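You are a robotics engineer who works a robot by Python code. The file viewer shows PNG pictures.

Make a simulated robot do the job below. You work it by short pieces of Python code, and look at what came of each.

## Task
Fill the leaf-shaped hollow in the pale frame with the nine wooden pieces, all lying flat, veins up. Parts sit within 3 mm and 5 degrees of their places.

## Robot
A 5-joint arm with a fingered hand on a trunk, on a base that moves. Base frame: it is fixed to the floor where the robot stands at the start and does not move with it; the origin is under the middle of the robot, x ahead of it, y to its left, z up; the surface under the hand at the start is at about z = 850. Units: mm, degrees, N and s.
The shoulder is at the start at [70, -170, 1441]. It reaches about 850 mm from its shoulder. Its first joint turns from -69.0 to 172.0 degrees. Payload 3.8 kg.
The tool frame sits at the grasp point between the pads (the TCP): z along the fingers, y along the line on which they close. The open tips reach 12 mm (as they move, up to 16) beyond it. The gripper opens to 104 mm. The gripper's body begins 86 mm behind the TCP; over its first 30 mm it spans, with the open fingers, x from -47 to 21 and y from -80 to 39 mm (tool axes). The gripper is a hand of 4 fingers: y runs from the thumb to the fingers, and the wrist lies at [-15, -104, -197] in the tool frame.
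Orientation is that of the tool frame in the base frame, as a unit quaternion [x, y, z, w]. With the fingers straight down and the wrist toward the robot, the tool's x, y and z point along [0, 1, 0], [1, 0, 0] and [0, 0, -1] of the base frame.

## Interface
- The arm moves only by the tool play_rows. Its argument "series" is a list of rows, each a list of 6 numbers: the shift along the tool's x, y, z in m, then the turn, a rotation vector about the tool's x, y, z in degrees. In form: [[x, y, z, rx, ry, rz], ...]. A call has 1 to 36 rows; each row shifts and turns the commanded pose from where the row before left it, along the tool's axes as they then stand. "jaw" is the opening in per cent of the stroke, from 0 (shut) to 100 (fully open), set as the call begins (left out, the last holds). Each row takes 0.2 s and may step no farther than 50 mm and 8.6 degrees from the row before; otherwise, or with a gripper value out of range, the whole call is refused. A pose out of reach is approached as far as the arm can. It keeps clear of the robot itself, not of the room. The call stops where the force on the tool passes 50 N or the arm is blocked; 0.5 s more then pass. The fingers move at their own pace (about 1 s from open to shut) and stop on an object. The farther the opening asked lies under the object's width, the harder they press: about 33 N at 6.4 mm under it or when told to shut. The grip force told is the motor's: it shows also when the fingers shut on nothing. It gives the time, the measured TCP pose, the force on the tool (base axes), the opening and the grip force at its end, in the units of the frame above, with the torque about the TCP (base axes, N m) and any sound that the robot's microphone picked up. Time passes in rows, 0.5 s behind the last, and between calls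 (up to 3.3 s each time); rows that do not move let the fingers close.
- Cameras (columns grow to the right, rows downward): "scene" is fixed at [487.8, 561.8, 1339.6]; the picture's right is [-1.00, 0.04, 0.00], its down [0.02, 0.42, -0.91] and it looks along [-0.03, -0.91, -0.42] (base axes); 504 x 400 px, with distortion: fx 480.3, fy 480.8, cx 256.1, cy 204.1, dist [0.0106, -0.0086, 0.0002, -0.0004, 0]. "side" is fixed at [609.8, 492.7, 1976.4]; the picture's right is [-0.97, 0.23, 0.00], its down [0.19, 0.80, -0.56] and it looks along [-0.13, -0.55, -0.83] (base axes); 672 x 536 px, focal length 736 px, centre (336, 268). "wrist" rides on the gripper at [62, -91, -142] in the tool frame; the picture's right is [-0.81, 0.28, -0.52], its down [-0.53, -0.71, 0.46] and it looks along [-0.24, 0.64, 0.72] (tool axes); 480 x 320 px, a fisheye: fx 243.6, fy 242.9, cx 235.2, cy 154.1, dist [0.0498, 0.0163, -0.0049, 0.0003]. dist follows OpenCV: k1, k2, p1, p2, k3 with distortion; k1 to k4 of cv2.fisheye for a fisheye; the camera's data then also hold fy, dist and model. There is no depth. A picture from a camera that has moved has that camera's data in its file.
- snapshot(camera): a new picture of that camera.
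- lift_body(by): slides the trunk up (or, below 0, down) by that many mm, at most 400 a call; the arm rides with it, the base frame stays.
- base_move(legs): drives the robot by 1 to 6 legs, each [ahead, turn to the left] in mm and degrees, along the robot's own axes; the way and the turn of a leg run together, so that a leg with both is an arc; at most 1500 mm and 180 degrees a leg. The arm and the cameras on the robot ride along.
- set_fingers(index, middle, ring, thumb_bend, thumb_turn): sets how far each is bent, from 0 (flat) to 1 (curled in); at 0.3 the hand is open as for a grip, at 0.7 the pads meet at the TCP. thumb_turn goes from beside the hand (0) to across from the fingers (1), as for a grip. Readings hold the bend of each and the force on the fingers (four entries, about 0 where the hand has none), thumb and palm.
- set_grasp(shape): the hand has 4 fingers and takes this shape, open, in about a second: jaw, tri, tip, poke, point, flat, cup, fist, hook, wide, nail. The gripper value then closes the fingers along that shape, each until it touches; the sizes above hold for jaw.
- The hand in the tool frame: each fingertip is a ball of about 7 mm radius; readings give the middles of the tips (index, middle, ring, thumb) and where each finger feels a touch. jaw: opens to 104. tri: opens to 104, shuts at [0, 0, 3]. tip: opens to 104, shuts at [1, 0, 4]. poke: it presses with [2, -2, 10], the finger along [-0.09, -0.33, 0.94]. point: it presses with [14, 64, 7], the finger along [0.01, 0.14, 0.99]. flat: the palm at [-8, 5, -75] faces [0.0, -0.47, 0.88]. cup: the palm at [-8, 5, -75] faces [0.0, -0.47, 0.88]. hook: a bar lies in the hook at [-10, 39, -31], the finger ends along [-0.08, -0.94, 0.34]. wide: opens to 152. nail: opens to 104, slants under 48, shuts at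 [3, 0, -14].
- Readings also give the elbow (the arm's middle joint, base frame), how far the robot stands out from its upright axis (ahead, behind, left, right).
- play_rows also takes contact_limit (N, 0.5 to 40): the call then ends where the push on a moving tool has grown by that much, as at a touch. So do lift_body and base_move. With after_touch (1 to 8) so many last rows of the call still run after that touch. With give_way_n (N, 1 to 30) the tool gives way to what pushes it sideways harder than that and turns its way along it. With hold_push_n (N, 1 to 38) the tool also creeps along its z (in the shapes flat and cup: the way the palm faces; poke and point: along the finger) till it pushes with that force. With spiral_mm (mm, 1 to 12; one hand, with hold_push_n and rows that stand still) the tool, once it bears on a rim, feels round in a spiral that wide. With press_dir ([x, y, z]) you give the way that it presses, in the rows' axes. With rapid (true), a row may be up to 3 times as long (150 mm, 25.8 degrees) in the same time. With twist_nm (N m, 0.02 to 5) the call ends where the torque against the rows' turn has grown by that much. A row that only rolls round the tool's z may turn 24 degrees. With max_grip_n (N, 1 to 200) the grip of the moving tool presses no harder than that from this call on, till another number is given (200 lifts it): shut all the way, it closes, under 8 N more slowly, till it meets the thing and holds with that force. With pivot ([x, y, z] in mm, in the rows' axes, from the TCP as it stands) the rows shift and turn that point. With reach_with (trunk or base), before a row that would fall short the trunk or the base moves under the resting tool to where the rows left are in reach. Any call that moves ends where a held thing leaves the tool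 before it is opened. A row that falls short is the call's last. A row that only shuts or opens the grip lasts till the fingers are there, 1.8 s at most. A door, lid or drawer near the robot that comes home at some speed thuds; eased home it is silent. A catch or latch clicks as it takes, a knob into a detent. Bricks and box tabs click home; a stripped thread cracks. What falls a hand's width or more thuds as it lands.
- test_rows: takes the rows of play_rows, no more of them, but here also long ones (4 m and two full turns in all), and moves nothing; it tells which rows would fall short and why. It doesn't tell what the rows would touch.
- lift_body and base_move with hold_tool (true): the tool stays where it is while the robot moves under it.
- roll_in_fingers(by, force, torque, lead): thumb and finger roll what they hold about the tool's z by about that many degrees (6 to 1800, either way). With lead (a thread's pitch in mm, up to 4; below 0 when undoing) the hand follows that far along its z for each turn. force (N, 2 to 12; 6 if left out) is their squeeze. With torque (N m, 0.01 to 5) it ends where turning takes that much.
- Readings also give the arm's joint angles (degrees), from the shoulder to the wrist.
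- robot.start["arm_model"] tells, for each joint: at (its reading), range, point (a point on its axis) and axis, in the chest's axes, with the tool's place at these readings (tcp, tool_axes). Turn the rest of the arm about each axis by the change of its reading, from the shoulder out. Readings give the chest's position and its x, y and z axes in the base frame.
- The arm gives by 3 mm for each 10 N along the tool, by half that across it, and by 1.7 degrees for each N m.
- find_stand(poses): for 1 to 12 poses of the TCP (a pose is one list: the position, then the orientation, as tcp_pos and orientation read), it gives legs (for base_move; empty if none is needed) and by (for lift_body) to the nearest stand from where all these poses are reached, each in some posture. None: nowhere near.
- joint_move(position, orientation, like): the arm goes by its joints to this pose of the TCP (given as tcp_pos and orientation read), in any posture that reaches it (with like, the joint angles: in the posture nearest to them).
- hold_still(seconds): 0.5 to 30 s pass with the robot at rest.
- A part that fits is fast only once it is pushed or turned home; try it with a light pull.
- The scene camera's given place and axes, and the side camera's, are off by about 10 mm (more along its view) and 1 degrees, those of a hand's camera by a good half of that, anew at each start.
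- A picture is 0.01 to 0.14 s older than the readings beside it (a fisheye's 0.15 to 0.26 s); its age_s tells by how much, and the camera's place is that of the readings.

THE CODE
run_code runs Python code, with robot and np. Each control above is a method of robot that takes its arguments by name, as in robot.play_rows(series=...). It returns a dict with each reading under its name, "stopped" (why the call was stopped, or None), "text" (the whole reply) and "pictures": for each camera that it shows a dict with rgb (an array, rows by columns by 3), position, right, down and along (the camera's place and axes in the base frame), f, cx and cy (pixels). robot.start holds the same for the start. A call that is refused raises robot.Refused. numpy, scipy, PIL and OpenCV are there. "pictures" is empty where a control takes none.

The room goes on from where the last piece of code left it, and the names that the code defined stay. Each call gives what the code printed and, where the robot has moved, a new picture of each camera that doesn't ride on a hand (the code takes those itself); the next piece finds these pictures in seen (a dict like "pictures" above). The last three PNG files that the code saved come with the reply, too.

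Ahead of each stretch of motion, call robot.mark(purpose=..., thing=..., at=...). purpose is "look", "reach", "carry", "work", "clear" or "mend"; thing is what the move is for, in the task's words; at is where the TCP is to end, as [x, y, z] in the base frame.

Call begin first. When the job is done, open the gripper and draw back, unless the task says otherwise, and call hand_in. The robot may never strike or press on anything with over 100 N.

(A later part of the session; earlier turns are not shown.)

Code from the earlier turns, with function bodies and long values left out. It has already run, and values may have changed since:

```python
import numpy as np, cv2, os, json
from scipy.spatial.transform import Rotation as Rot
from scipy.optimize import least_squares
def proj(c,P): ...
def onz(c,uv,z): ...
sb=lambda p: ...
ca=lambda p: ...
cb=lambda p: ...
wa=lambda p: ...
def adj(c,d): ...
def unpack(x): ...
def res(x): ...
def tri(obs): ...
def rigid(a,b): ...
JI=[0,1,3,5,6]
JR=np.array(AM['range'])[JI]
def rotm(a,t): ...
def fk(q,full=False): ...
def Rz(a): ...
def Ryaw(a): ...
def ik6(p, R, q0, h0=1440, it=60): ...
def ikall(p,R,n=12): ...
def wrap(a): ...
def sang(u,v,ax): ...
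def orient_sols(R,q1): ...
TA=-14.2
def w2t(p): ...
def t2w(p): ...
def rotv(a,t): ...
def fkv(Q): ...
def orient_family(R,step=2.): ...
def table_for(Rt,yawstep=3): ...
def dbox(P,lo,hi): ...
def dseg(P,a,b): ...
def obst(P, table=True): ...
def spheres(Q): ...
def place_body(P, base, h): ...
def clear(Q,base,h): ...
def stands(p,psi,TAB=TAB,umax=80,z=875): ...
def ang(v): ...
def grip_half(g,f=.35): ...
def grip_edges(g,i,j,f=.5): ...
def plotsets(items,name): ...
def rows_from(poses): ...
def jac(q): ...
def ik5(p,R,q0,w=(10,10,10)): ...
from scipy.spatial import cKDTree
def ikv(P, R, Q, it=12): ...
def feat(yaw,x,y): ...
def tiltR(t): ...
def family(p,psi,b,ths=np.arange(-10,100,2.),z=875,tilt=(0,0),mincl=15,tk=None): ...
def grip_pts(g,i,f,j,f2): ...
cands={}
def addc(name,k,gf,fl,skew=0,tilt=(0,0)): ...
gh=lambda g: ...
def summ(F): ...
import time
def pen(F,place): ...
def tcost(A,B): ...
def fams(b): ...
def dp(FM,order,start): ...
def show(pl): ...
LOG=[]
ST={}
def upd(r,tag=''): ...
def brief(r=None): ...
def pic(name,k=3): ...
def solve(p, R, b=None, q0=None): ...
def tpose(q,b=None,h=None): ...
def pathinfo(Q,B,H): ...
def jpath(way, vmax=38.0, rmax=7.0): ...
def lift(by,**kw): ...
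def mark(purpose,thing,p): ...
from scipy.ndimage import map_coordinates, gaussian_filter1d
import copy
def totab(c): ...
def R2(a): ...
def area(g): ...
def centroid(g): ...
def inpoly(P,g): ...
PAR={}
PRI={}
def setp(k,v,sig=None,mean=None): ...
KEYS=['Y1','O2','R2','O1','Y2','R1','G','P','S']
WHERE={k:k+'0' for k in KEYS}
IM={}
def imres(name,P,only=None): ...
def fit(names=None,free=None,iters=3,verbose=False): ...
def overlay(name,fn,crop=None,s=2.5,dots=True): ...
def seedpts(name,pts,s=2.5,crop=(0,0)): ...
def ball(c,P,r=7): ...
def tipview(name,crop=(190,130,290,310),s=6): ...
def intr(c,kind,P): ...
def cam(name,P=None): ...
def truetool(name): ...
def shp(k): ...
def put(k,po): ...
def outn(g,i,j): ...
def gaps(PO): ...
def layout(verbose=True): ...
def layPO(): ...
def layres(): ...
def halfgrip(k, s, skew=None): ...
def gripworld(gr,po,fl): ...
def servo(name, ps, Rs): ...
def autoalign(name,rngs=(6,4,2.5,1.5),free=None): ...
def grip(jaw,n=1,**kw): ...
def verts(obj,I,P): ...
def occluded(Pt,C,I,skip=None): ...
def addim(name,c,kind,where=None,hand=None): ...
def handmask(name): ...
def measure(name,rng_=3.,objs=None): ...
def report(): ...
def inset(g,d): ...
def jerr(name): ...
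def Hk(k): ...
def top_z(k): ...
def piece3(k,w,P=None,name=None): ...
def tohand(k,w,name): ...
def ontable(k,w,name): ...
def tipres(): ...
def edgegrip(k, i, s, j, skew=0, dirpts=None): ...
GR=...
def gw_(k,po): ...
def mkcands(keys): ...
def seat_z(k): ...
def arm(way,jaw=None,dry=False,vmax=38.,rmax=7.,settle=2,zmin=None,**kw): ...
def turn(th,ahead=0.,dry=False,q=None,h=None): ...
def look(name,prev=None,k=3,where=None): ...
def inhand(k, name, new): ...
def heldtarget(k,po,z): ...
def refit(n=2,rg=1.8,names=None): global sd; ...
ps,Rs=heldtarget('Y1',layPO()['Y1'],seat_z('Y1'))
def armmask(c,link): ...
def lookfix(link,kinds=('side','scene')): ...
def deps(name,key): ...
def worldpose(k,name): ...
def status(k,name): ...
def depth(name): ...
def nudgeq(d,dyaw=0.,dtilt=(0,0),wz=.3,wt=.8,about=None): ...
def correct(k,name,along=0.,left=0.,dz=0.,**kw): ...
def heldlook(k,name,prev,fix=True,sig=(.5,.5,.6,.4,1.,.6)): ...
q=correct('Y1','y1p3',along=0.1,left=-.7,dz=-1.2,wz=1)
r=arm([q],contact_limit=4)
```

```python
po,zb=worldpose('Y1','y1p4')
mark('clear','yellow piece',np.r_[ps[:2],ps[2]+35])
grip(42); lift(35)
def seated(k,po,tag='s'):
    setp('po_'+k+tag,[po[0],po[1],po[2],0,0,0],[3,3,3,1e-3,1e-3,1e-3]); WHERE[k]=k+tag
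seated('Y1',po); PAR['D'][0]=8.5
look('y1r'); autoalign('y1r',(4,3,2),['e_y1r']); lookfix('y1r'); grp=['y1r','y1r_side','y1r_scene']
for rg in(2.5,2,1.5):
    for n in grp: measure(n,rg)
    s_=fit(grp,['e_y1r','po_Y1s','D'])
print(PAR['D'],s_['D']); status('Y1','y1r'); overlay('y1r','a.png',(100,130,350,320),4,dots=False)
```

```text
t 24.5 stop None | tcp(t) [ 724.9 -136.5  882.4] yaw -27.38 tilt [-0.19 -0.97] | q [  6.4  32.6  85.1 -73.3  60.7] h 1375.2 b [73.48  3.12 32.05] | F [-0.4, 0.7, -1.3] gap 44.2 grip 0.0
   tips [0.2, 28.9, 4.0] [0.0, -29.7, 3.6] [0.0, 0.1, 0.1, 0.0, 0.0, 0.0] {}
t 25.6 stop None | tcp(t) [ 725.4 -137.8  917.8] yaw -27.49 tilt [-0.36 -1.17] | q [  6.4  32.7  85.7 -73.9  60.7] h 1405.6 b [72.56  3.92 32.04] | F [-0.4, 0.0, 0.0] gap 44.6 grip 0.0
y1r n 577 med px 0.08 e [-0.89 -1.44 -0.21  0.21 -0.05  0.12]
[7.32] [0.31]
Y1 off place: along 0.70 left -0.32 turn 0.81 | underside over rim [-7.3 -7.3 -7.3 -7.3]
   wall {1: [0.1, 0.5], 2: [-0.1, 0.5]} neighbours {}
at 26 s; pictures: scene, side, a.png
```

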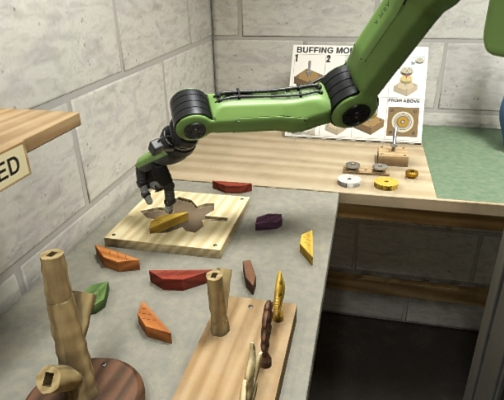

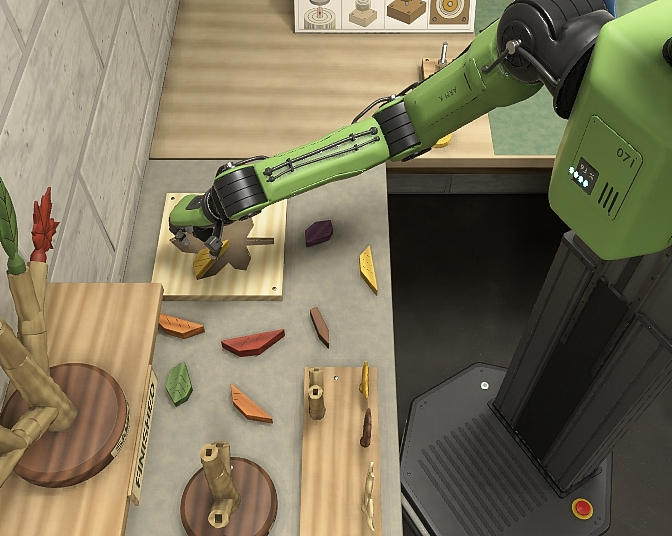

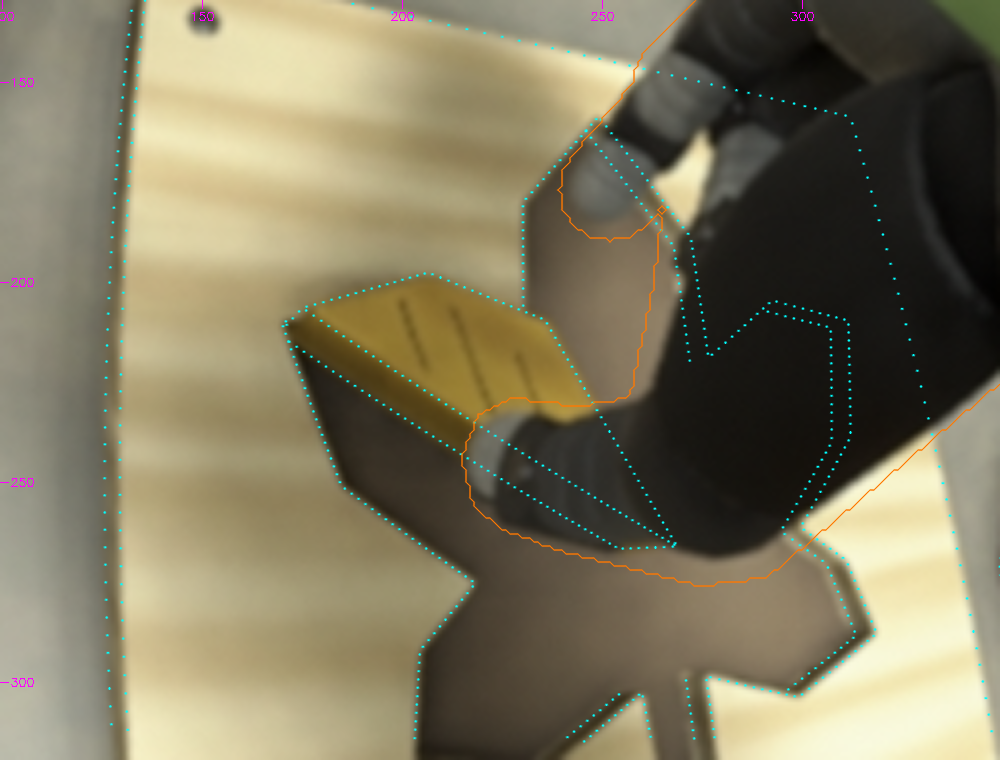

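```python
ST['bs']=[]
def upd(r,tag=''):
    ST['r']=r; ST['p']=np.array(r['tcp_pos'],float); ST['R']=Rot.from_quat(r['orientation']).as_matrix(); ST['qm']=np.array(r['joint angles'],float)[JI]
    ch=np.array(r['chest position'],float); ax=np.array(r['chest axes'],float); ST['h']=1487.6-r['trunk travel left (down, up)'][1]
    if tag=='base': o=r['robot x, y, heading']; ST['bs']=[tuple(np.r_[w2t(o[:2]),o[2]-TA])]
    ST['bs'].append(tuple(np.r_[w2t(ch[:2]),ang(ax[0])-TA])); ST['b']=np.mean(list(set(ST['bs'])),0); LOG.append((tag,r)); return r
print([(round(r['chest position'][2]+r['trunk travel left (down, up)'][1],1)) for t,r in LOG])
i0=max(i for i,(t,r) in enumerate(LOG) if t=='base'); old=LOG[i0:]; del LOG[i0:]
for t,r in old: upd(r,t)
brief()
def bez(way,n=40):
    from scipy.special import comb
    way=np.array(way,float); t=np.linspace(0,1,n)[:,None]; m=len(way)-1; return sum(comb(m,i)*t**i*(1-t)**(m-i)*way[i] for i in range(m+1))
def viaplan(q0,q1,b,h,zmin,cmin=30,tmax=25,nv=2):
    lin=np.linspace(q0,q1,nv+2)[1:-1]; c0,W0,_=pathinfo(np.array([q0,q1]),b,h); t=np.linspace(0,1,40)
    cm=np.minimum(cmin,np.minimum(c0[0]-1+120*t,c0[1]-1+120*(1-t))); zm=np.minimum(zmin,np.minimum(W0[0,2]+300*t,W0[1,2]+300*(1-t)))
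    def f(x):
        Q=bez([q0,*(lin+x.reshape(nv,5)),q1]); cl,W,tl=pathinfo(Q,b,h)
        return np.r_[np.maximum(0,cm-cl)*3,np.maximum(0,zm-W[:,2])*3,np.maximum(0,tl-tmax),np.maximum(0,JR[:,0]+3-Q).ravel()*9,np.maximum(0,Q-JR[:,1]+3).ravel()*9,np.diff(W,axis=0).ravel()*.45,np.diff(Q,axis=0).ravel()*1.5]
    x=least_squares(f,np.zeros(5*nv),diff_step=None,max_nfev=60).x; way=list(lin+x.reshape(nv,5))+[np.array(q1)]
    cl,W,tl=pathinfo(bez([q0]+way),b,h); print(f'  via: clear {cl.min():.0f} z {W[:,2].min():.0f}..{W[:,2].max():.0f} tilt {tl.max():.0f} length {np.linalg.norm(np.diff(W,axis=0),axis=1).sum():.0f} (direct {np.linalg.norm(W[-1]-W[0]):.0f}) rows {len(jpath([q0]+way))-1}')
    return way
def vertclear(q,b,h0,h1): return pathinfo(np.tile(q,(12,1)),b,np.linspace(h0,h1,12))[0].min()
mkcands(GR); k,p,a,p2,a2,_=cands['O2']; b=ST['b'][:2]
print(family(p,a,b,ths=np.arange(40,62,2.),mincl=5)[:,2:].round(1))
for sk in (0,-3,-6): print(sk,family(p2,a2+sk,b,z=890,ths=np.arange(24,36,1.),mincl=5)[:,2:].round(1))
```

```text
[1487.9, 1487.9, 1487.6, 1487.6, 1487.9, 1489.9, 1488.8, 1488.8, 1487.0, 1489.9, 1489.9, 1490.8, 1490.8, 1489.2, 1489.2, 1489.2, 1484.6]
t 25.6 stop None | tcp(t) [ 725.4 -137.8  917.8] yaw -27.49 tilt [-0.36 -1.17] | q [  6.4  32.7  85.7 -73.9  60.7] h 1408.6 b [72.48  3.49 32.06] | F [-0.4, 0.0, 0.0] gap 44.6 grip 0.0
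[[  44.  1182.4  -50.1  141.7  120.3  -26.6  138.7   21.     5.3    0.3    0.6]
 [  46.  1198.2  -51.8  137.4  120.1  -28.4  136.    21.     9.6    0.3    0.5]
 [  48.  1212.2  -53.1  133.1  119.8  -29.9  133.2   21.    12.9    0.3    0.5]
 [  50.  1224.9  -54.1  128.6  119.4  -31.1  130.4   21.    11.9    0.3    0.5]
 [  52.  1236.7  -54.8  124.1  119.   -32.   127.5   21.    11.2    0.3    0.5]
 [  54.  1248.1  -55.3  119.5  118.5  -32.8  124.5   21.    10.7    0.3    0.5]
 [  56.  1259.2  -55.6  114.8  117.9  -33.3  121.4   21.    10.4    0.3    0.5]
 [  58.  1270.4  -55.7  110.   117.1  -33.6  118.3   21.    10.3    0.3    0.6]
 [  60.  1281.8  -55.6  105.1  116.1  -33.7  115.    21.    10.4    0.3    0.6]]
0 [[  28.  1077.5  -58.   140.9   54.8   93.2   33.6   20.6    6.1    0.8    5.5]
 [  29.  1105.   -60.4  139.3   55.5   90.3   32.3   20.6    5.6    0.6    4. ]]
-3 [[  28.  1060.2  -55.3  140.2   55.5   93.5   37.2   23.2    6.8    1.     7.2]
 [  28.   945.7  -47.4  142.9   46.6  108.6   42.7   23.2    4.1    1.     7.2]
 [  29.  1093.7  -58.2  138.5   56.5   89.9   35.5   23.2    7.8    0.6    4.4]
 [  30.  1116.6  -60.2  137.    57.    87.7   34.3   23.2    5.8    0.5    3.5]
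 [  31.  1134.5  -61.9  135.5   57.1   86.    33.3   23.2    4.1    0.5    2.9]]
-6 [[  28.  1041.6  -52.6  139.7   55.9   94.    40.8   26.     7.3    1.4   10.5]
 [  28.   963.5  -47.   141.5   50.1  104.2   44.8   26.     5.5    1.4   10.5]
 [  29.  1083.8  -56.1  137.7   57.6   89.4   38.6   26.     9.3    0.7    4.9]
 [  29.   920.   -44.7  141.7   44.8  110.9   47.    26.     4.1    0.7    4.9]
 [  30.  1109.2  -58.3  136.1   58.1   86.8   37.2   26.     7.7    0.5    3.7]
 [  31.  1128.6  -60.1  134.6   58.3   85.    36.1   26.     5.9    0.5    3. ]
 [  32.  1144.6  -61.6  133.2   58.4   83.6   35.2   26.     4.4    0.4    2.7]]
at 26 s; pictures: none, as the robot has not moved
```

```python
def bestof(F):
    if not len(F): return None
    return F[np.argmin(pen(F,1))]
for sk in (-4,):
  for tx in (-6,0,6):
    for ty in (-20,-10,0,10,20):
        tk=(0,20) if ty>12 else (0,-20) if ty<-12 else (0,0)
        A=family(p,a+sk,b,ths=np.arange(30,90,2.),tilt=(tx,ty),tk=tk,mincl=8); B=family(p2,a2+sk,b,z=890,ths=np.arange(10,70,1.),tilt=(tx,ty),tk=tk,mincl=8)
        x=bestof(B); y=bestof(A[A[:,2]<60]) if len(A) else None
        print(sk,tx,ty,'place',len(B),None if x is None else x[2:].round(1),'| pick',len(A),None if y is None else y[[2,3,9,10,11]].round(1))
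```

```text
-4 -6 -20 place 23 [  36.  1152.9  -52.6  115.7   63.5   80.1   20.8   51.6   13.4    0.3    2.2] | pick 0 None
-4 -6 -10 place 9 [  34.  1110.1  -53.9  124.9   58.9   88.5   29.7   29.9   12.1    0.5    3.4] | pick 0 None
-4 -6 0 place 4 [  36.  1125.9  -61.7  127.6   51.9   94.2   33.4    8.4    4.3    0.5    3.1] | pick 14 [  48.  1189.3   10.7   16.6    0.3]
-4 -6 10 place 0 None | pick 17 [  48.  1179.8   26.5   21.7    0.3]
-4 -6 20 place 0 None | pick 20 [  58.  1278.9   39.9   22.     0.3]
-4 0 -20 place 20 [  32.  1156.1  -52.5  122.    69.5   71.4   20.2   62.    13.5    0.3    2.2] | pick 0 None
-4 0 -10 place 12 [  30.  1119.4  -54.1  131.2   64.5   79.8   29.2   45.6   11.9    0.5    3.2] | pick 0 None
-4 0 0 place 5 [  31.  1132.4  -61.3  135.2   57.5   85.7   34.2   24.1    4.7    0.5    3. ] | pick 17 [  48.  1221.2   15.9   10.4    0.3]
-4 0 10 place 0 None | pick 21 [  50.  1214.4   35.2   16.4    0.3]
-4 0 20 place 0 None | pick 22 [  58.  1274.2   38.8   17.4    0.2]
-4 6 -20 place 19 [  28.  1151.4  -51.6  128.6   75.1   63.5   20.2   60.    14.4    0.3    2.3] | pick 0 None
-4 6 -10 place 8 [  27.  1140.3  -55.4  136.3   69.7   70.1   28.3   61.8   10.6    0.4    2.7] | pick 0 None
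-4 6 0 place 1 [  27.  1146.6  -61.6  141.7   62.5   76.8   34.8   40.7    4.4    0.4    2.7] | pick 8 [  48.  1253.6   17.7    4.2    0.2]
-4 6 10 place 0 None | pick 23 [  48.  1217.5   41.1   12.9    0.2]
-4 6 20 place 0 None | pick 24 [  54.  1246.    36.8   14.5    0.2]
at 26 s; pictures: none, as the robot has not moved
```

```python
S,Sc=cam('side0'),cam('scene0')
for nm,o in dict(shelf=((160.5,283),(79,113)),post=((315,391.5),(214,275)),branch=((316,369.5),(224,269)),tree=((212,452),(53,256)),treebr=((218,447),(83,292)),yl=((366,361),(279,270))).items(): print(nm,tri([(S,o[0]),(Sc,o[1])]))
print('wall',onz(S,[(150,159.5),(126,281)],851.5), onz(cam('y1p1'),np.array([(100,103),(500,183)])/2.5,851.5))
def which(q,b,h):
    P,rad,_,_=spheres(np.array(q)[None]); W=place_body(P,np.array(b)[None],np.array([h]))[0]; d=obst(W,False)-rad; i=np.argsort(d)[:3]; return [(int(j),W[j].round(0).tolist(),round(d[j])) for j in i]
for sk,ty in((-3,0),(-3,-4),(0,-4),(0,-7)):
    A=family(p,a+sk,b,ths=[48],tilt=(0,ty),tk=(0,0),mincl=-20)[0]; B=family(p2,a2+sk,b,z=890,ths=np.arange(24,40,.5),tilt=(0,ty),tk=(0,0),mincl=8); x=bestof(B)
    print(sk,ty,A[2:].round(1),which(A[4:9],A[:3],A[3]),'\n    ',len(B),x[2:].round(1),which(x[4:9],x[:3],x[3]))
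```

```text
shelf (array([ 709.57,   98.59, 1167.29]), [np.float64(0.5), np.float64(0.5)])
post (array([509.96, 167.54, 984.06]), [np.float64(0.2), np.float64(0.2)])
branch (array([510.42, 121.98, 963.52]), [np.float64(0.1), np.float64(0.1)])
tree (array([ 636.01,  294.51, 1075.47]), [np.float64(0.9), np.float64(1.2)])
treebr (array([ 639.61,  259.07, 1003.17]), [np.float64(1.1), np.float64(1.4)])
yl (array([434.87, 106.82, 962.54]), [np.float64(0.6), np.float64(0.7)])
wall [[ 866.84 -407.54  851.5 ]
 [ 865.82 -109.48  851.5 ]] [[ 880.77   46.05  851.5 ]
 [ 901.57 -135.03  851.5 ]]
-3 0 [  48.  1218.7  -55.   135.   119.9  -32.6  137.6   17.3   11.     0.3    0.4] [(15, [516.0, 121.0, 1017.0], 17), (13, [585.0, 80.0, 1028.0], 49), (17, [614.0, 116.0, 985.0], 50)] 
     10 [  30.5 1126.   -61.1  136.2   57.1   86.8   33.8   23.2    4.9    0.5    3.2] [(11, [788.0, -188.0, 1087.0], 23), (12, [788.0, -188.0, 1087.0], 26), (14, [788.0, -187.0, 1087.0], 26)]
-3 -4 [  48.  1234.1  -59.2  140.   119.6  -37.6  140.4    8.6    6.8    0.3    0.1] [(15, [510.0, 127.0, 1012.0], 9), (13, [577.0, 87.0, 1029.0], 41), (17, [609.0, 121.0, 985.0], 44)] 
     15 [  30.5 1127.4  -58.7  134.1   60.1   83.7   31.4   31.6    7.3    0.5    3.1] [(11, [779.0, -199.0, 1088.0], 32), (12, [779.0, -199.0, 1088.0], 35), (14, [779.0, -198.0, 1088.0], 35)]
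0 -4 [  48.  1223.6  -56.6  137.6  120.1  -35.   135.5   13.2    9.4    0.3    0.2] [(15, [510.0, 121.0, 1012.0], 13), (13, [580.0, 85.0, 1029.0], 44), (17, [610.0, 121.0, 985.0], 45)] 
     11 [  30.  1123.3  -59.6  135.8   58.8   85.7   29.1   28.4    6.4    0.5    3.2] [(11, [783.0, -194.0, 1088.0], 28), (12, [783.0, -194.0, 1088.0], 31), (14, [782.0, -194.0, 1088.0], 32)]
0 -7 [  48.  1236.   -60.   141.4  119.8  -39.   137.7    7.2    5.6    0.3    0. ] [(15, [505.0, 126.0, 1008.0], 7), (13, [574.0, 90.0, 1029.0], 38), (17, [605.0, 125.0, 985.0], 41)] 
     14 [  30.  1121.7  -57.7  134.1   60.8   83.9   27.5   34.3    8.3    0.5    3.2] [(11, [777.0, -203.0, 1088.0], 34), (12, [777.0, -203.0, 1088.0], 37), (14, [776.0, -202.0, 1087.0], 38)]
at 26 s; pictures: none, as the robot has not moved
```

```python
GR['O2']=(edgegrip('O2',1,12,3,-2),0); TILT={k:(0,0) for k in KEYS}; TILT['O2']=(0,-2); mkcands(GR)
DEP={k:1.4 for k in KEYS}   # how far the TCP stands over the piece's top at the grip
def picktarget(k):
    p,a=gw_(k,PAR['po_'+WHERE[k]]); R=Rz(a)@tiltR(TILT[k]); return np.r_[p,top_z(k)+DEP[k]]-R@[0,0,3]-[0,0,3],R
ps,Rs=picktarget('O2'); bb=np.r_[ST['b'][:2],48]
q,pz=solve(ps,Rs,bb,[-56,137,120,-35,137]); hp=ps[2]-pz; print(ps,q,hp)
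way=viaplan(ST['q'],q,ST['b'],ST['h'],930,tmax=35)
for hh in (ST['h'],hp+80,hp+45):
    print(hh,vertclear(q,ST['b'],ST['h'],hh),turn(48,dry=True,q=q,h=hh),vertclear(q,bb,hh,hp))
Q,W,cl=arm(way,dry=True); print(W[::2].round(0))
```

```text
[624.23 141.11 874.67] [-56.28 136.93 120.   -34.41 137.7 ] 1222.624186324466
  via: clear 80 z 916..1061 tilt 22 length 261 (direct 207) rows 16
turn 15.9: clearance 14, tcp [ 641.  -16. 1061.] [ 624.  141. 1061.]
1408.6 80.11196946225076 13.980491833456817 13.599995755183151
turn 15.9: clearance 54, tcp [641. -16. 955.] [624. 141. 955.]
1302.624186324466 80.11196946225076 53.56611954747834 13.599995755183151
turn 15.9: clearance 49, tcp [641. -16. 920.] [624. 141. 920.]
1267.624186324466 80.11196946225076 49.23049818281952 13.599995755183151
arm: 16 rows, clearance 80, tcp z 916..1061, tilt max 22, end [ 640.8  -15.7 1060.6]
[[ 725. -138.  916.]
 [ 724. -138.  934.]
 [ 714. -140.  979.]
 [ 692. -134. 1025.]
 [ 673. -119. 1048.]
 [ 660.  -99. 1058.]
 [ 651.  -73. 1061.]
 [ 645.  -37. 1061.]
 [ 641.  -16. 1061.]]
at 26 s; pictures: scene, side
```

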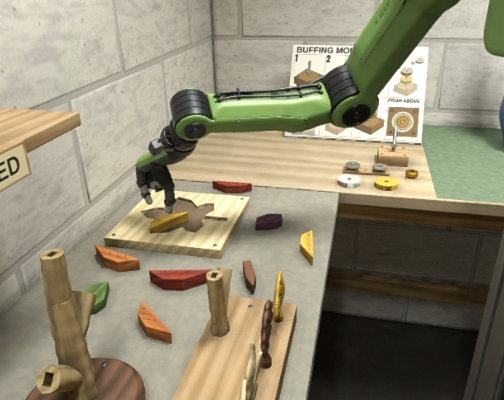

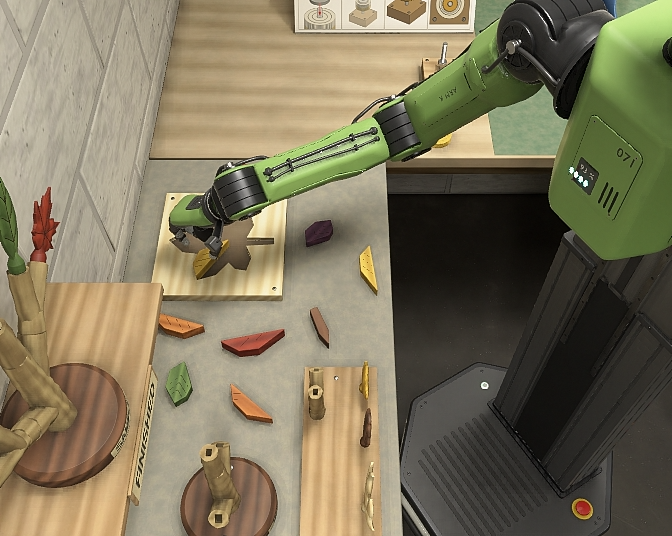

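```python
mark('reach','small orange piece',ps)
arm(way,jaw=38); look('o2a')
lift(hp+30-ST['h']); look('o2b')
turn(48); look('o2h')
for n in('o2a','o2b','o2h'): autoalign(n,(6,4,2.5,1.5))
overlay('o2a','a.png'); overlay('o2b','b.png'); overlay('o2h','c.png')
```

```text
arm: 16 rows, clearance 80, tcp z 916..1061, tilt max 22, end [ 640.8  -15.7 1060.6]
t 29.7 stop None | tcp(t) [ 640.1  -13.9 1061.5] yaw 29.73 tilt [-0.22 -1.99] | q [-56.2 137.3 120.2 -34.6 138.1] h 1408.6 b [72.57  3.47 32.06] | F [-0.3, -0.3, 0.2] gap 40.9 grip 0.0
   q err [ 0.08  0.37  0.2  -0.19  0.4 ]
t 32.0 stop None | tcp(t) [640.2 -12.4 906.3] yaw 29.73 tilt [-0.22 -1.99] | q [-56.2 137.4 120.2 -34.6 138.1] h 1252.6 b [72.58  3.45 32.06] | F [0.1, -0.5, -0.2] gap 40.9 grip 0.0
turn 15.9: clearance 36, tcp [641. -16. 905.] [624. 141. 905.]
t 33.5 stop None | tcp(t) [625.  141.9 906.1] yaw 45.54 tilt [-0.14 -1.89] | q [-56.4 137.5 120.  -34.5 138.3] h 1253.6 b [73.27  1.31 47.97] | F [0.1, 0.4, -0.3] gap 40.9 grip 0.0
o2a n 351 med px 0.17 e [ 3.69 -0.88 -0.8  -0.24  0.26 -0.09]
o2b n 570 med px 0.25 e [ 2.18 -2.29 -0.72  0.01  0.33 -0.06]
o2h n 161 med px 0.11 e [ 1.83  0.57 -0.31 -0.3   0.3   0.15]
at 34 s; pictures: scene, side, a.png, b.png, c.png
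```

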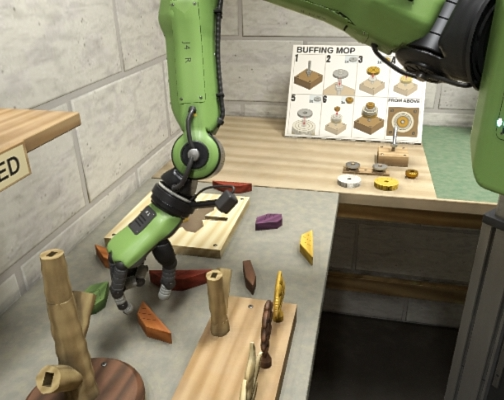

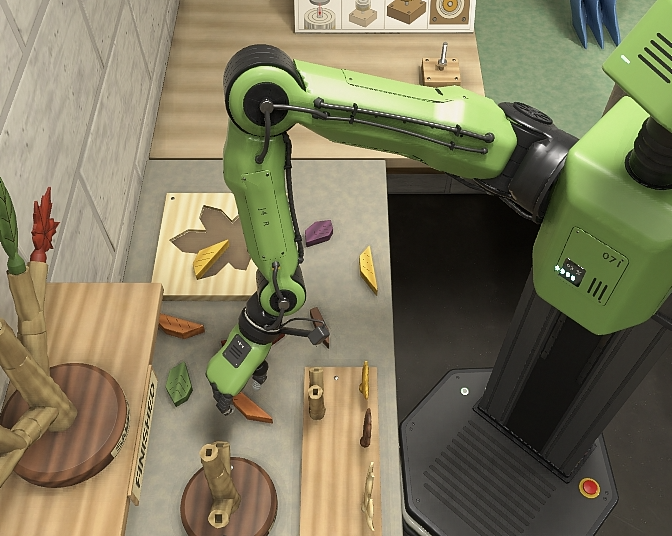

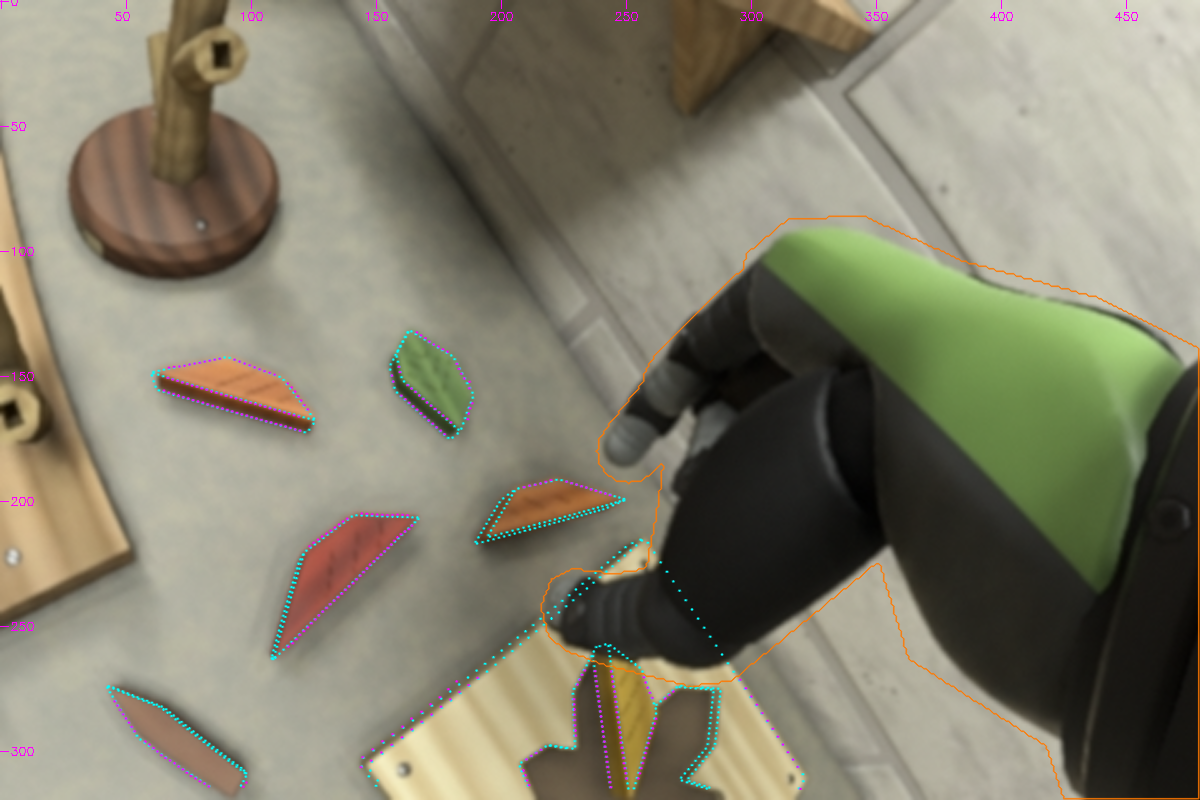

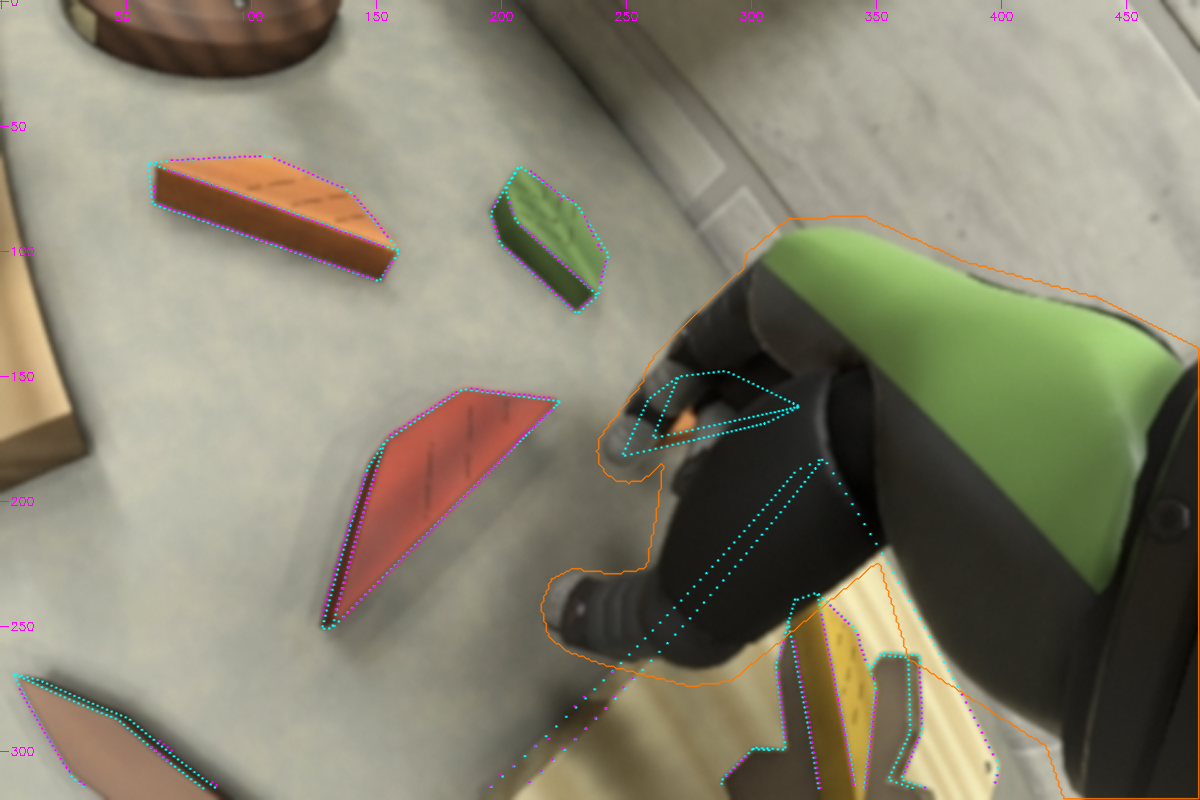

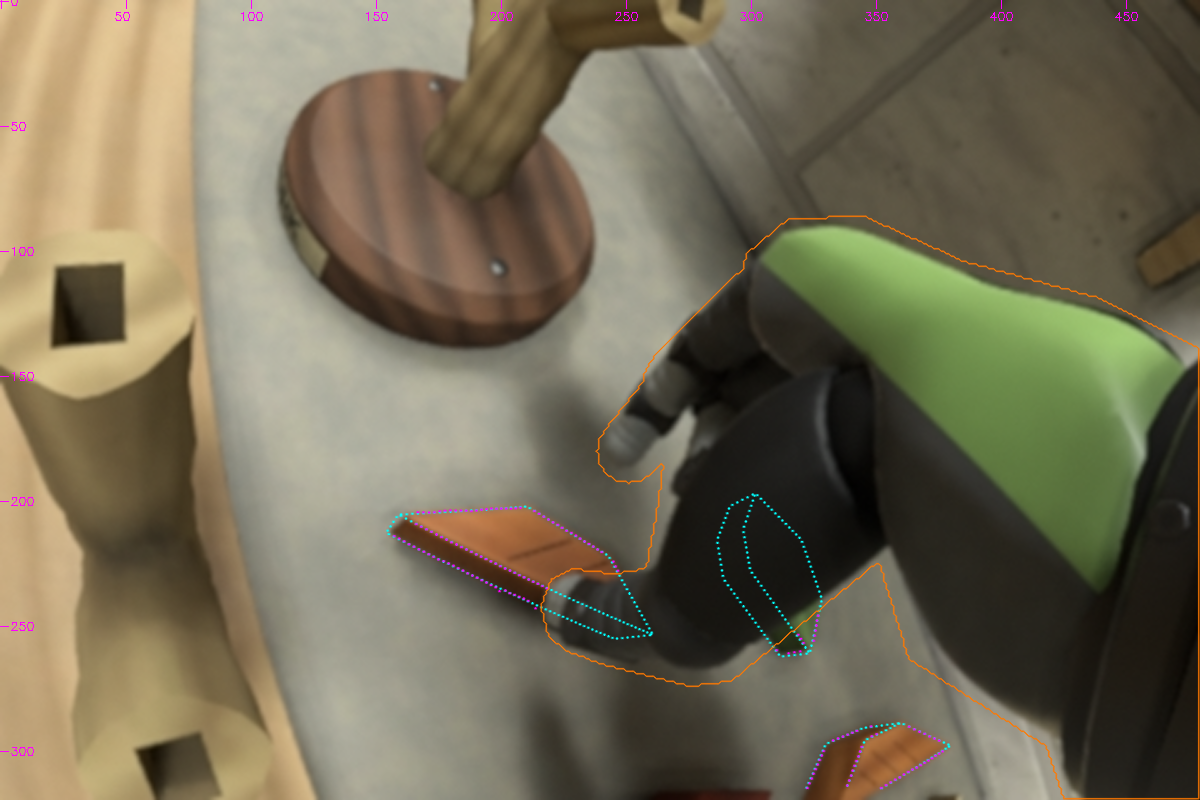

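```python
def drop(names):
    for n in names:
        for m in [x for x in IM if x==n or IM[x].get('link')==n]: OLD[m]=IM.pop(m)
        used={w for I in IM.values() for w in I['where'].values()}|set(WHERE.values())
    for k in list(PAR):
        if (k.startswith('e_') and k[2:] not in IM) or (k.startswith('po_') and k[3:] not in used): OLDP[k]=PAR.pop(k)
OLD={};OLDP={}
drop(['y1p2','y1p3','y1p4']); lookfix('o2h')
t0=time.time(); refit(3,2.2); print(time.time()-t0)
def short(): print('zt',PAR['zt'],'Hf',PAR['Hf'],'D',PAR['D'],'tb',PAR['tb'],'gaps',PAR['lay'][-2:],'%.2f'%(layres().std()*.3),'cw',PAR['c_wrist'],PAR['k_wrist'],{k:round(float(Hk(k)),1) for k in KEYS})
short(); print({n:PAR['e_'+n] for n in IM if IM[n]['kind']=='wrist'})
print('bracket',tri([(cam('o2a'),np.array([690,113])/2.5),(cam('o2h'),np.array([1145,272])/2.5)]))
GR['O2']=(edgegrip('O2',1,12,3,-2),0); ps,Rs=picktarget('O2'); q,by=servo('o2h',ps,Rs)
```

```text
n 9578 median |r| px 0.083
43.63870167732239
zt [852.39] Hf [19.47] D [7.21] tb [0.52] gaps [0.56 1.25] 0.18 cw [-2.24 -2.29  5.28 -0.45  0.61  0.54] [-0.34 -0.7   0.13  0.12  0.39] {'Y1': 18.8, 'O2': 20.3, 'R2': 23.1, 'O1': 22.2, 'Y2': 19.5, 'R1': 19.8, 'G': 16.8, 'P': 16.9, 'S': 21.4}
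{'start': array([-0.03, -0.27,  0.36, -0.02, -0.  ,  0.03]), 'w1': array([-0.52, -0.  , -0.33,  0.02, -0.01,  0.02]), 'y1h': array([ 0.17, -3.08,  0.27, -0.26, -0.6 ,  1.18]), 'y1m': array([-0.82, -1.01,  0.27, -0.17, -0.12,  0.03]), 'y1b': array([ 0.26,  0.5 ,  0.44,  0.09, -0.09,  0.03]), 'y1g': array([ 0.44, -0.03,  0.88,  0.04,  0.04,  0.07]), 'y1c': array([ 1.94,  0.91, -0.38, -0.13,  0.12,  0.03]), 'y1p0': array([ 0.05,  0.12,  0.18, -0.03,  0.  ,  0.03]), 'y1p1': array([-1.27,  0.01,  0.28, -0.01, -0.04,  0.03]), 'y1r': array([-1.31, -0.6 , -0.14,  0.12, -0.06,  0.04]), 'o2a': array([ 1.45, -0.73, -0.94, -0.19, -0.05, -0.14]), 'o2b': array([ 0.99, -1.68, -1.01,  0.  ,  0.01, -0.13]), 'o2h': array([ 0.29,  0.95, -0.11, -0.19,  0.2 ,  0.1 ])}
bracket (array([ 881.71,  147.96, 1052.29]), [np.float64(1.3), np.float64(1.7)])
servo: shift [ -2.44  -2.19 -31.9 ] turn [ 0.11 -0.16  0.06] dq [ 0.27 -0.72  0.78 -0.72 -0.8 ] arm dz 0.6 trunk -32.5
at 34 s; pictures: none, as the robot has not moved
```

```python
BK=copy.deepcopy(PAR)
def setgamma(gm):
    for n,I in IM.items():
        x=I['c']['rgb'].astype(np.float32)/255; g=gm[I['kind']]; I['f']=(255*x**g/(g*.45**(g-1))).astype(np.float32)
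for g in (1.6,2.2):
    PAR.update(copy.deepcopy(BK)); setgamma(dict(wrist=g,side=g,scene=g)); refit(2,1.8); print(g,'bias',PAR['bias']); short()
    for kd in('wrist','side','scene'):
        r=np.concatenate([x/IM[n]['obs'][o][5] for n in IM if IM[n]['kind']==kd for o,x in imres(n,PAR).items()]); print('   ',kd,len(r),'%.3f'%(np.median(np.abs(r))*.35))
PAR.update(copy.deepcopy(BK)); setgamma(dict(wrist=1,side=1,scene=1))
for n in IM: measure(n,1.8)
print(1,PAR['bias'])
for kd in('wrist','side','scene'):
    r=np.concatenate([x/IM[n]['obs'][o][5] for n in IM if IM[n]['kind']==kd for o,x in imres(n,PAR).items()]); print('   ',kd,len(r),'%.3f'%(np.median(np.abs(r))*.35))
```

```text
n 9577 median |r| px 0.082
1.6 bias [0.03 0.06 0.11]
zt [851.94] Hf [19.86] D [7.39] tb [0.33] gaps [0.65 1.38] 0.19 cw [-2.2  -2.03  5.17 -0.47  0.54  0.5 ] [-0.25 -0.29  0.29  0.12  0.38] {'Y1': 19.0, 'O2': 20.5, 'R2': 23.6, 'O1': 22.5, 'Y2': 19.8, 'R1': 20.2, 'G': 17.2, 'P': 17.4, 'S': 21.9}
    wrist 5640 0.101
    side 2165 0.093
    scene 1772 0.106
n 9489 median |r| px 0.088
2.2 bias [0.02 0.02 0.01]
zt [851.64] Hf [20.2] D [7.49] tb [0.12] gaps [0.79 1.51] 0.20 cw [-2.09 -1.86  5.11 -0.44  0.49  0.47] [-0.23  0.1   0.61  0.13  0.4 ] {'Y1': 19.2, 'O2': 20.7, 'R2': 24.0, 'O1': 22.7, 'Y2': 20.1, 'R1': 20.6, 'G': 17.5, 'P': 17.9, 'S': 22.4}
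    wrist 5578 0.108
    side 2166 0.109
    scene 1745 0.113
1 [0.04 0.11 0.24]
    wrist 5641 0.101
    side 2148 0.091
    scene 1776 0.105
at 34 s; pictures: none, as the robot has not moved
```

```python
import types
_mc=map_coordinates
GAM=2.2
def measure(name,rng_=3.,objs=None):
    I=IM[name]; c=cam(name); C=c['position']; hm=handmask(name)
    if 'lin' not in I: I['lin']=((I['c']['rgb'].astype(np.float32)/255)**GAM)
    f=I['lin']; H,W=hm.shape; out=[]; segs=[]
    for obj in ['leaf','frame']+[k for k,w in I['where'].items() if w]:
        V=verts(obj,I,PAR); n=len(V)//2; sg=np.sign(area(V[:n,:2]))*(-1 if obj=='leaf' else 1); front=[]
        for i in range(n):
            e=V[(i+1)%n]-V[i]; nn=sg*np.array([e[1],-e[0],0]); front.append(nn@(C-V[i])>0)
        E=[(i,(i+1)%n,'t' if not front[i] else 'c') for i in range(n)]+[(n+i,n+(i+1)%n,'b') for i in range(n) if front[i]]
        if obj!='leaf': E+=[(i,n+i,'v') for i in range(n) if front[i]!=front[i-1]]
        for a,b,ty in E:
            if ((V[[a,b]]-C)@c['along']).min()<20: continue
            uv=proj(c,V[[a,b]]); Lp=np.linalg.norm(uv[1]-uv[0])
            if Lp<1: continue
            m=max(2,int(Lp/(2. if obj!='frame' else 4.))); t=(np.arange(m)+.5)/m; Pt=V[a]+t[:,None]*(V[b]-V[a]); u=proj(c,Pt)
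            ok=(u[:,0]>4)&(u[:,0]<W-5)&(u[:,1]>4)&(u[:,1]<H-5)
            if not ok.any(): continue
            t,Pt,u=t[ok],Pt[ok],u[ok]; ok=~occluded(Pt,C,I,skip=obj); t,Pt,u=t[ok],Pt[ok],u[ok]
            if not len(t): continue
            tg=proj(c,Pt+(V[b]-V[a])*1e-3)-u; tg/=np.linalg.norm(tg,axis=1)[:,None]; nr=np.c_[tg[:,1],-tg[:,0]]
            if ty=='v': inner=proj(c,V.mean(0))[0]-u
            else: e=V[b]-V[a]; inner=proj(c,Pt-sg*np.array([e[1],-e[0],0])*1e-3)-u
            nr*=-np.sign((nr*inner).sum(1))[:,None]; segs.append((obj,a,b,ty,t,u,nr,Lp))
    allu=np.vstack([s[5] for s in segs]); sid=np.concatenate([np.full(len(s[4]),i) for i,s in enumerate(segs)]); kd=cKDTree(allu)
    sep={'wrist':3.2,'scene':2.6,'side':2.0}[I['kind']]; I['segs']=segs
    for i,(obj,a,b,ty,t,u,nr,Lp) in enumerate(segs):
        if objs is not None and obj not in objs: continue
        if obj=='leaf' and ty=='b': continue
        hv=hm[u[:,1].round().astype(int),u[:,0].round().astype(int)]; held=obj in KEYS and I['where'][obj].endswith('h')
        ok=((hv==0)|((hv==2)&held))&(t*Lp>1.8)&((1-t)*Lp>1.8)
        for j,nb in enumerate(kd.query_ball_point(u,sep)):
            if any(sid[x]!=i for x in nb): ok[j]=False
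        t,u,nr=t[ok],u[ok],nr[ok]
        if not len(t): continue
        s=np.arange(-rng_-1.5,rng_+1.51,.25); tg=np.c_[-nr[:,1],nr[:,0]]; prof=0
        for o in(-.7,0,.7):
            X=u[:,None]+nr[:,None]*s[None,:,None]+tg[:,None]*o
            prof=prof+np.stack([map_coordinates(f[...,ch],[X[...,1],X[...,0]],order=1,mode='nearest') for ch in range(3)],-1)/3
        prof=prof*255/(GAM*np.maximum(prof.mean(1,keepdims=True),.01)**(1-1/GAM))
        if obj in('leaf','frame'): prof=prof[...,2:3]*1.7
        g=np.linalg.norm(gaussian_filter1d(prof,2.4,axis=1,order=1,mode='nearest')*4,axis=-1)
        pk=(g[:,1:-1]>=g[:,:-2])&(g[:,1:-1]>g[:,2:])&(np.abs(s[1:-1])<=rng_)
        sc=np.where(pk,g[:,1:-1]*np.exp(-.5*(s[1:-1]/(rng_*.8))**2),0); j=sc.argmax(1)+1; ii=np.arange(len(t))
        g0,g1,g2=g[ii,j-1],g[ii,j],g[ii,j+1]; off=s[j]+.25*.5*(g0-g2)/np.minimum(g0-2*g1+g2,-1e-6)
        ok=(sc.max(1)>0)&(g1>4.5)
        for x in np.where(ok)[0]: out.append((obj,a,b,t[x],u[x]+nr[x]*off[x],nr[x],min(1,g1[x]/14)*(.4 if ty in 'bv' else 1),ty))
    ob={}
    for obj in set(o[0] for o in out):
        L=[o for o in out if o[0]==obj]; ob[obj]=[np.array([o[i] for o in L]) for i in range(1,8)]
    I['obs']=ob
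refit(3,1.8); short(); print(PAR['bias'])
gw,gp=gaps(layPO()); print({k:v.round(1).tolist() for k,v in gw.items()},{k:v.round(1).tolist() for k,v in gp.items()})
status('Y1','y1r')
GR['O2']=(edgegrip('O2',1,12,3,-2),0); ps,Rs=picktarget('O2'); q,by=servo('o2h',ps,Rs)
```

```text
n 9767 median |r| px 0.084
zt [851.92] Hf [20.1] D [7.46] tb [0.02] gaps [0.77 1.29] 0.16 cw [-2.23 -2.11  4.73 -0.58  0.52  0.48] [-0.11 -0.2  -0.22  0.18  0.34] {'Y1': 19.0, 'O2': 20.6, 'R2': 23.7, 'O1': 22.6, 'Y2': 19.9, 'R1': 20.4, 'G': 17.3, 'P': 17.6, 'S': 22.2}
[0.03 0.03 0.01]
{('Y1', 1): [0.7, 0.9], ('Y1', 2): [0.8, 0.9], ('O2', 1): [0.9, 0.5], ('O2', 2): [0.5, 1.3], ('R2', 1): [0.5, 0.7], ('R2', 2): [0.7, 1.0], ('O1', 1): [0.9, 0.9], ('O1', 2): [0.7, 0.7], ('Y2', 1): [0.9, 0.8], ('Y2', 2): [0.6, 0.8], ('R1', 1): [0.7, 1.0], ('R1', 2): [0.5, 0.8], ('G', 1): [0.9, 0.5], ('G', 2): [0.7, 0.6], ('G', 3): [0.8, 0.7], ('G', 4): [0.6, 0.5], ('P', 1): [1.1, 1.0], ('P', 2): [0.8, 0.7], ('P', 3): [0.8, 0.7], ('P', 4): [0.9, 0.8], ('S', 1): [0.9, 0.7], ('S', 2): [0.7, 0.7], ('S', 3): [0.7, 0.8]} {('O1', 'R2'): [1.3, 1.3], ('Y2', 'R1'): [1.2, 1.2], ('Y1', 'O2'): [1.5, 1.4], ('O1', 'Y2'): [1.2, 1.1], ('R2', 'Y1'): [1.5, 1.3], ('R1', 'G'): [1.4, 1.0], ('O2', 'P'): [1.6, 1.3], ('G', 'S'): [1.2, 1.1], ('P', 'S'): [1.2, 1.2]}
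Y1 off place: along 0.12 left -0.37 turn 0.13 | underside over rim [-7.5 -7.5 -7.5 -7.5]
   wall {1: [0.3, 0.5], 2: [0.5, 0.6]} neighbours {}
servo: shift [ -1.97  -1.75 -33.27] turn [-0.11 -0.34 -0.05] dq [-0.14 -0.15  0.62 -1.03 -0.3 ] arm dz -0.8 trunk -32.5
at 34 s; pictures: none, as the robot has not moved
```

```python
print(PAR['po_Y1h'],PAR['po_Y1bh'],PAR['po_Y1ch'])
for k in KEYS: DEP[k]=-PAR['po_Y1h'][3]
print(DEP['O2']); assert -.5<DEP['O2']<2.6
ps,Rs=picktarget('O2'); q,by=servo('o2h',ps,Rs)
arm([q],settle=0); lift(by,contact_limit=6)
look('o2d'); autoalign('o2d',(4,2.5,1.5)); p,R=truetool('o2d'); print(p-ps,(piece3('O2','O20')[0]-p)@R)
overlay('o2d','a.png')
```

```text
[-1.39 -7.15 85.52 -1.81 -0.64 -0.26] [-1.54 -6.1  83.79 -1.26 -1.4  -1.06] [-1.42 -7.42 85.05 -1.55 -0.85 -0.35]
1.8052555029558175
servo: shift [ -1.97  -1.75 -32.87] turn [-0.11 -0.34 -0.05] dq [-0.14 -0.15  0.62 -1.03 -0.3 ] arm dz -0.8 trunk -32.1
arm: 1 rows, clearance 38, tcp z 905..906, tilt max 2, end [623.1 136.9 904.9]
t 34.3 stop None | tcp(t) [623.6 139.8 905.8] yaw 45.54 tilt [-0.27 -2.35] | q [-56.5 137.4 120.5 -35.5 138. ] h 1253.6 b [73.06  1.91 47.95] | F [0.3, 0.0, 0.4] gap 40.9 grip 0.0
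   q err [-0.08  0.63 -0.12 -0.07  0.6 ]
t 37.1 stop None | tcp(t) [623.2 141.2 872.1] yaw 45.48 tilt [-0.07 -2.46] | q [-56.7 137.5 120.4 -35.6 138.1] h 1221.6 b [72.7   2.72 47.94] | F [0.9, 0.4, 0.0] gap 40.9 grip 0.2
o2d n 204 med px 0.10 e [-0.03 -0.89  1.47  0.18  0.37  0.17]
[ 0.24 -1.33  0.22] [[ 49.54 -13.96   0.22]
 [ 13.12  11.78   1.55]
 [-22.08  11.75   2.83]
 [-47.06  -6.47   3.73]]
at 37 s; pictures: scene, side, a.png
```

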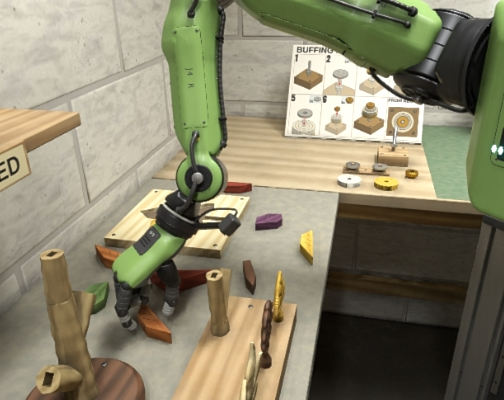

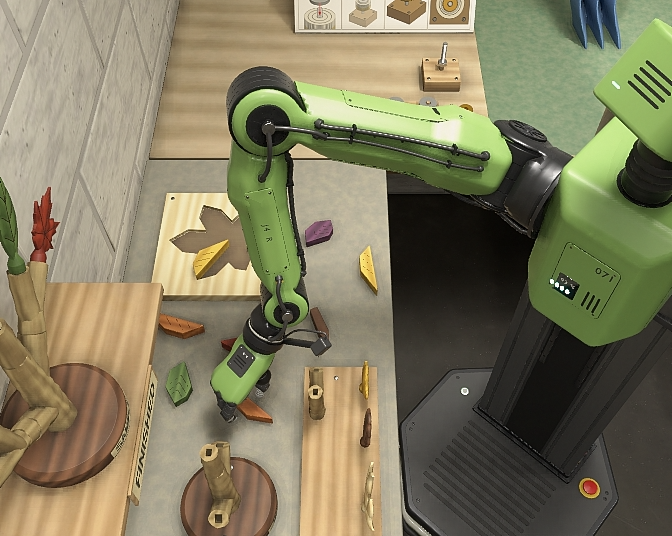

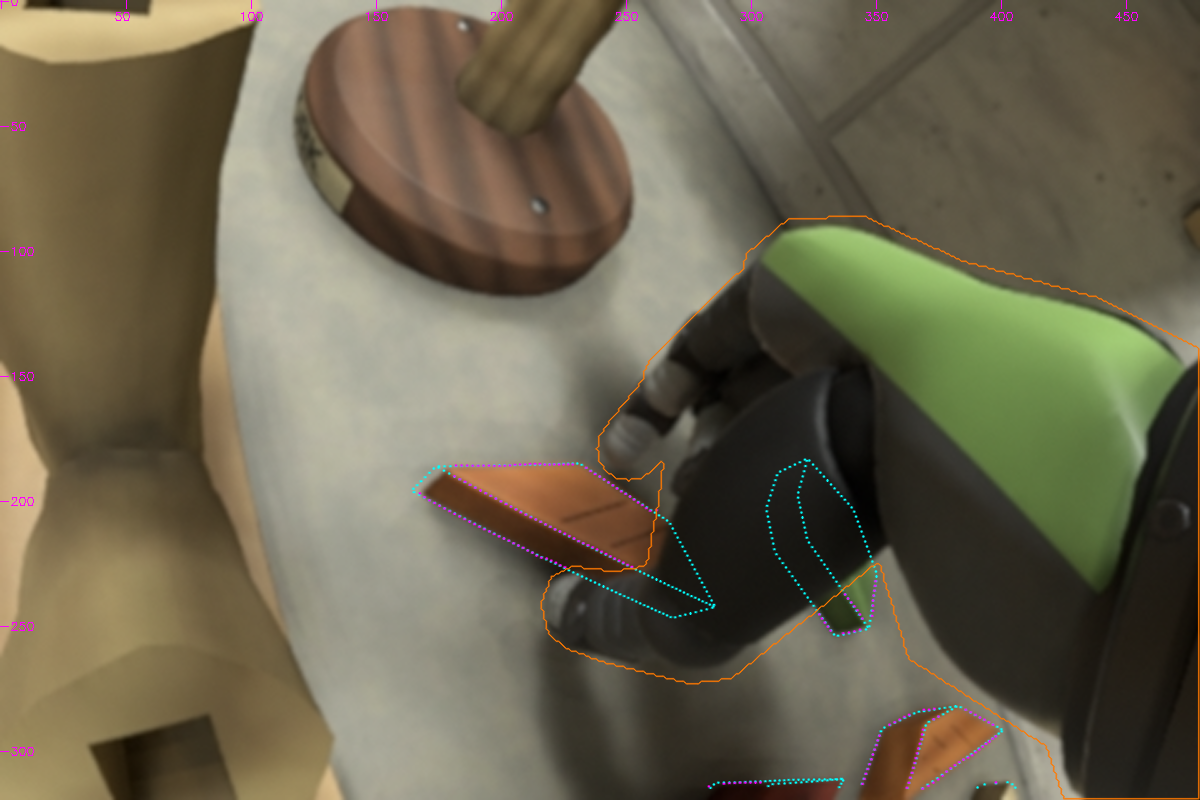

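```python
def takeit(k,dname,gname,force=12):
    r=grip(0,max_grip_n=force)
    tohand(k,WHERE[k],dname); look(gname,dname)
    ontable(k,k+'h',gname); 
    for rg in(3,2.5,2,1.5):
        measure(gname,rg); s_=fit([gname],['e_'+gname,'po_'+k+'h'])
    print('in hand',PAR['po_'+k+'h'],s_['po_'+k+'h'],'e',PAR['e_'+gname])
takeit('O2','o2d','o2g'); overlay('o2g','a.png',(150,140,320,280),6)
ps,Rs=heldtarget('O2',layPO()['O2'],seat_z('O2')); print(ps,ang(Rs[:,1]))
for th in np.arange(28.5,32.6,.5):
    bb=np.r_[ST['b'][:2],th]
    try:
        q,pz=solve(ps,Rs,bb,[-59,136,58,86,31]); print(th,q,round(ps[2]-pz),which(q,bb,ps[2]-pz)[0])
    except AssertionError as e: print(th,e)
```

```text
t 38.6 stop None | tcp(t) [623.4 141.1 872.2] yaw 45.48 tilt [-0.22 -2.5 ] | q [-56.7 137.4 120.5 -35.6 138.1] h 1221.6 b [72.52  3.17 47.94] | F [-0.2, -0.2, -1.0] gap 21.1 grip 12.2
   tips [-0.2, 16.4, 4.1] [0.3, -15.9, 3.2] [8.8, 0.0, 0.0, 0.0, 8.7, 0.0] {'touch': [[0.7, 11.9, 3.8], None, None, [1.0, -11.2, 2.4]]}
in hand [ -1.12   0.07 -86.49  -1.38   0.02   2.13] [0.29 0.15 0.18 0.45 0.28 0.16] e [ 0.84 -1.79  0.65  0.08  0.38  0.17]
[ 696.22 -135.27  886.59] 144.14648689867695
28.5 [-56.3  138.84  57.06  90.75  33.64] 1076 (11, [786.0, -190.0, 1084.0], 25)
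29.0 [-57.58 138.    57.44  89.22  32.88] 1091 (11, [786.0, -190.0, 1084.0], 25)
29.5 [-58.67 137.22  57.69  87.99  32.23] 1103 (11, [786.0, -190.0, 1084.0], 25)
30.0 [-59.63 136.46  57.84  86.96  31.65] 1114 (11, [786.0, -190.0, 1084.0], 25)
30.5 [-60.5  135.72  57.93  86.07  31.13] 1123 (11, [786.0, -190.0, 1084.0], 25)
31.0 [-61.3  135.    57.98  85.28  30.65] 1132 (11, [786.0, -190.0, 1084.0], 25)
31.5 [-62.04 134.29  57.99  84.58  30.2 ] 1140 (11, [786.0, -190.0, 1084.0], 25)
32.0 [-62.72 133.59  57.98  83.95  29.79] 1147 (11, [786.0, -190.0, 1084.0], 25)
32.5 [-63.36 132.9   57.95  83.38  29.39] 1154 (11, [786.0, -190.0, 1084.0], 25)
at 39 s; pictures: scene, side, a.png
```

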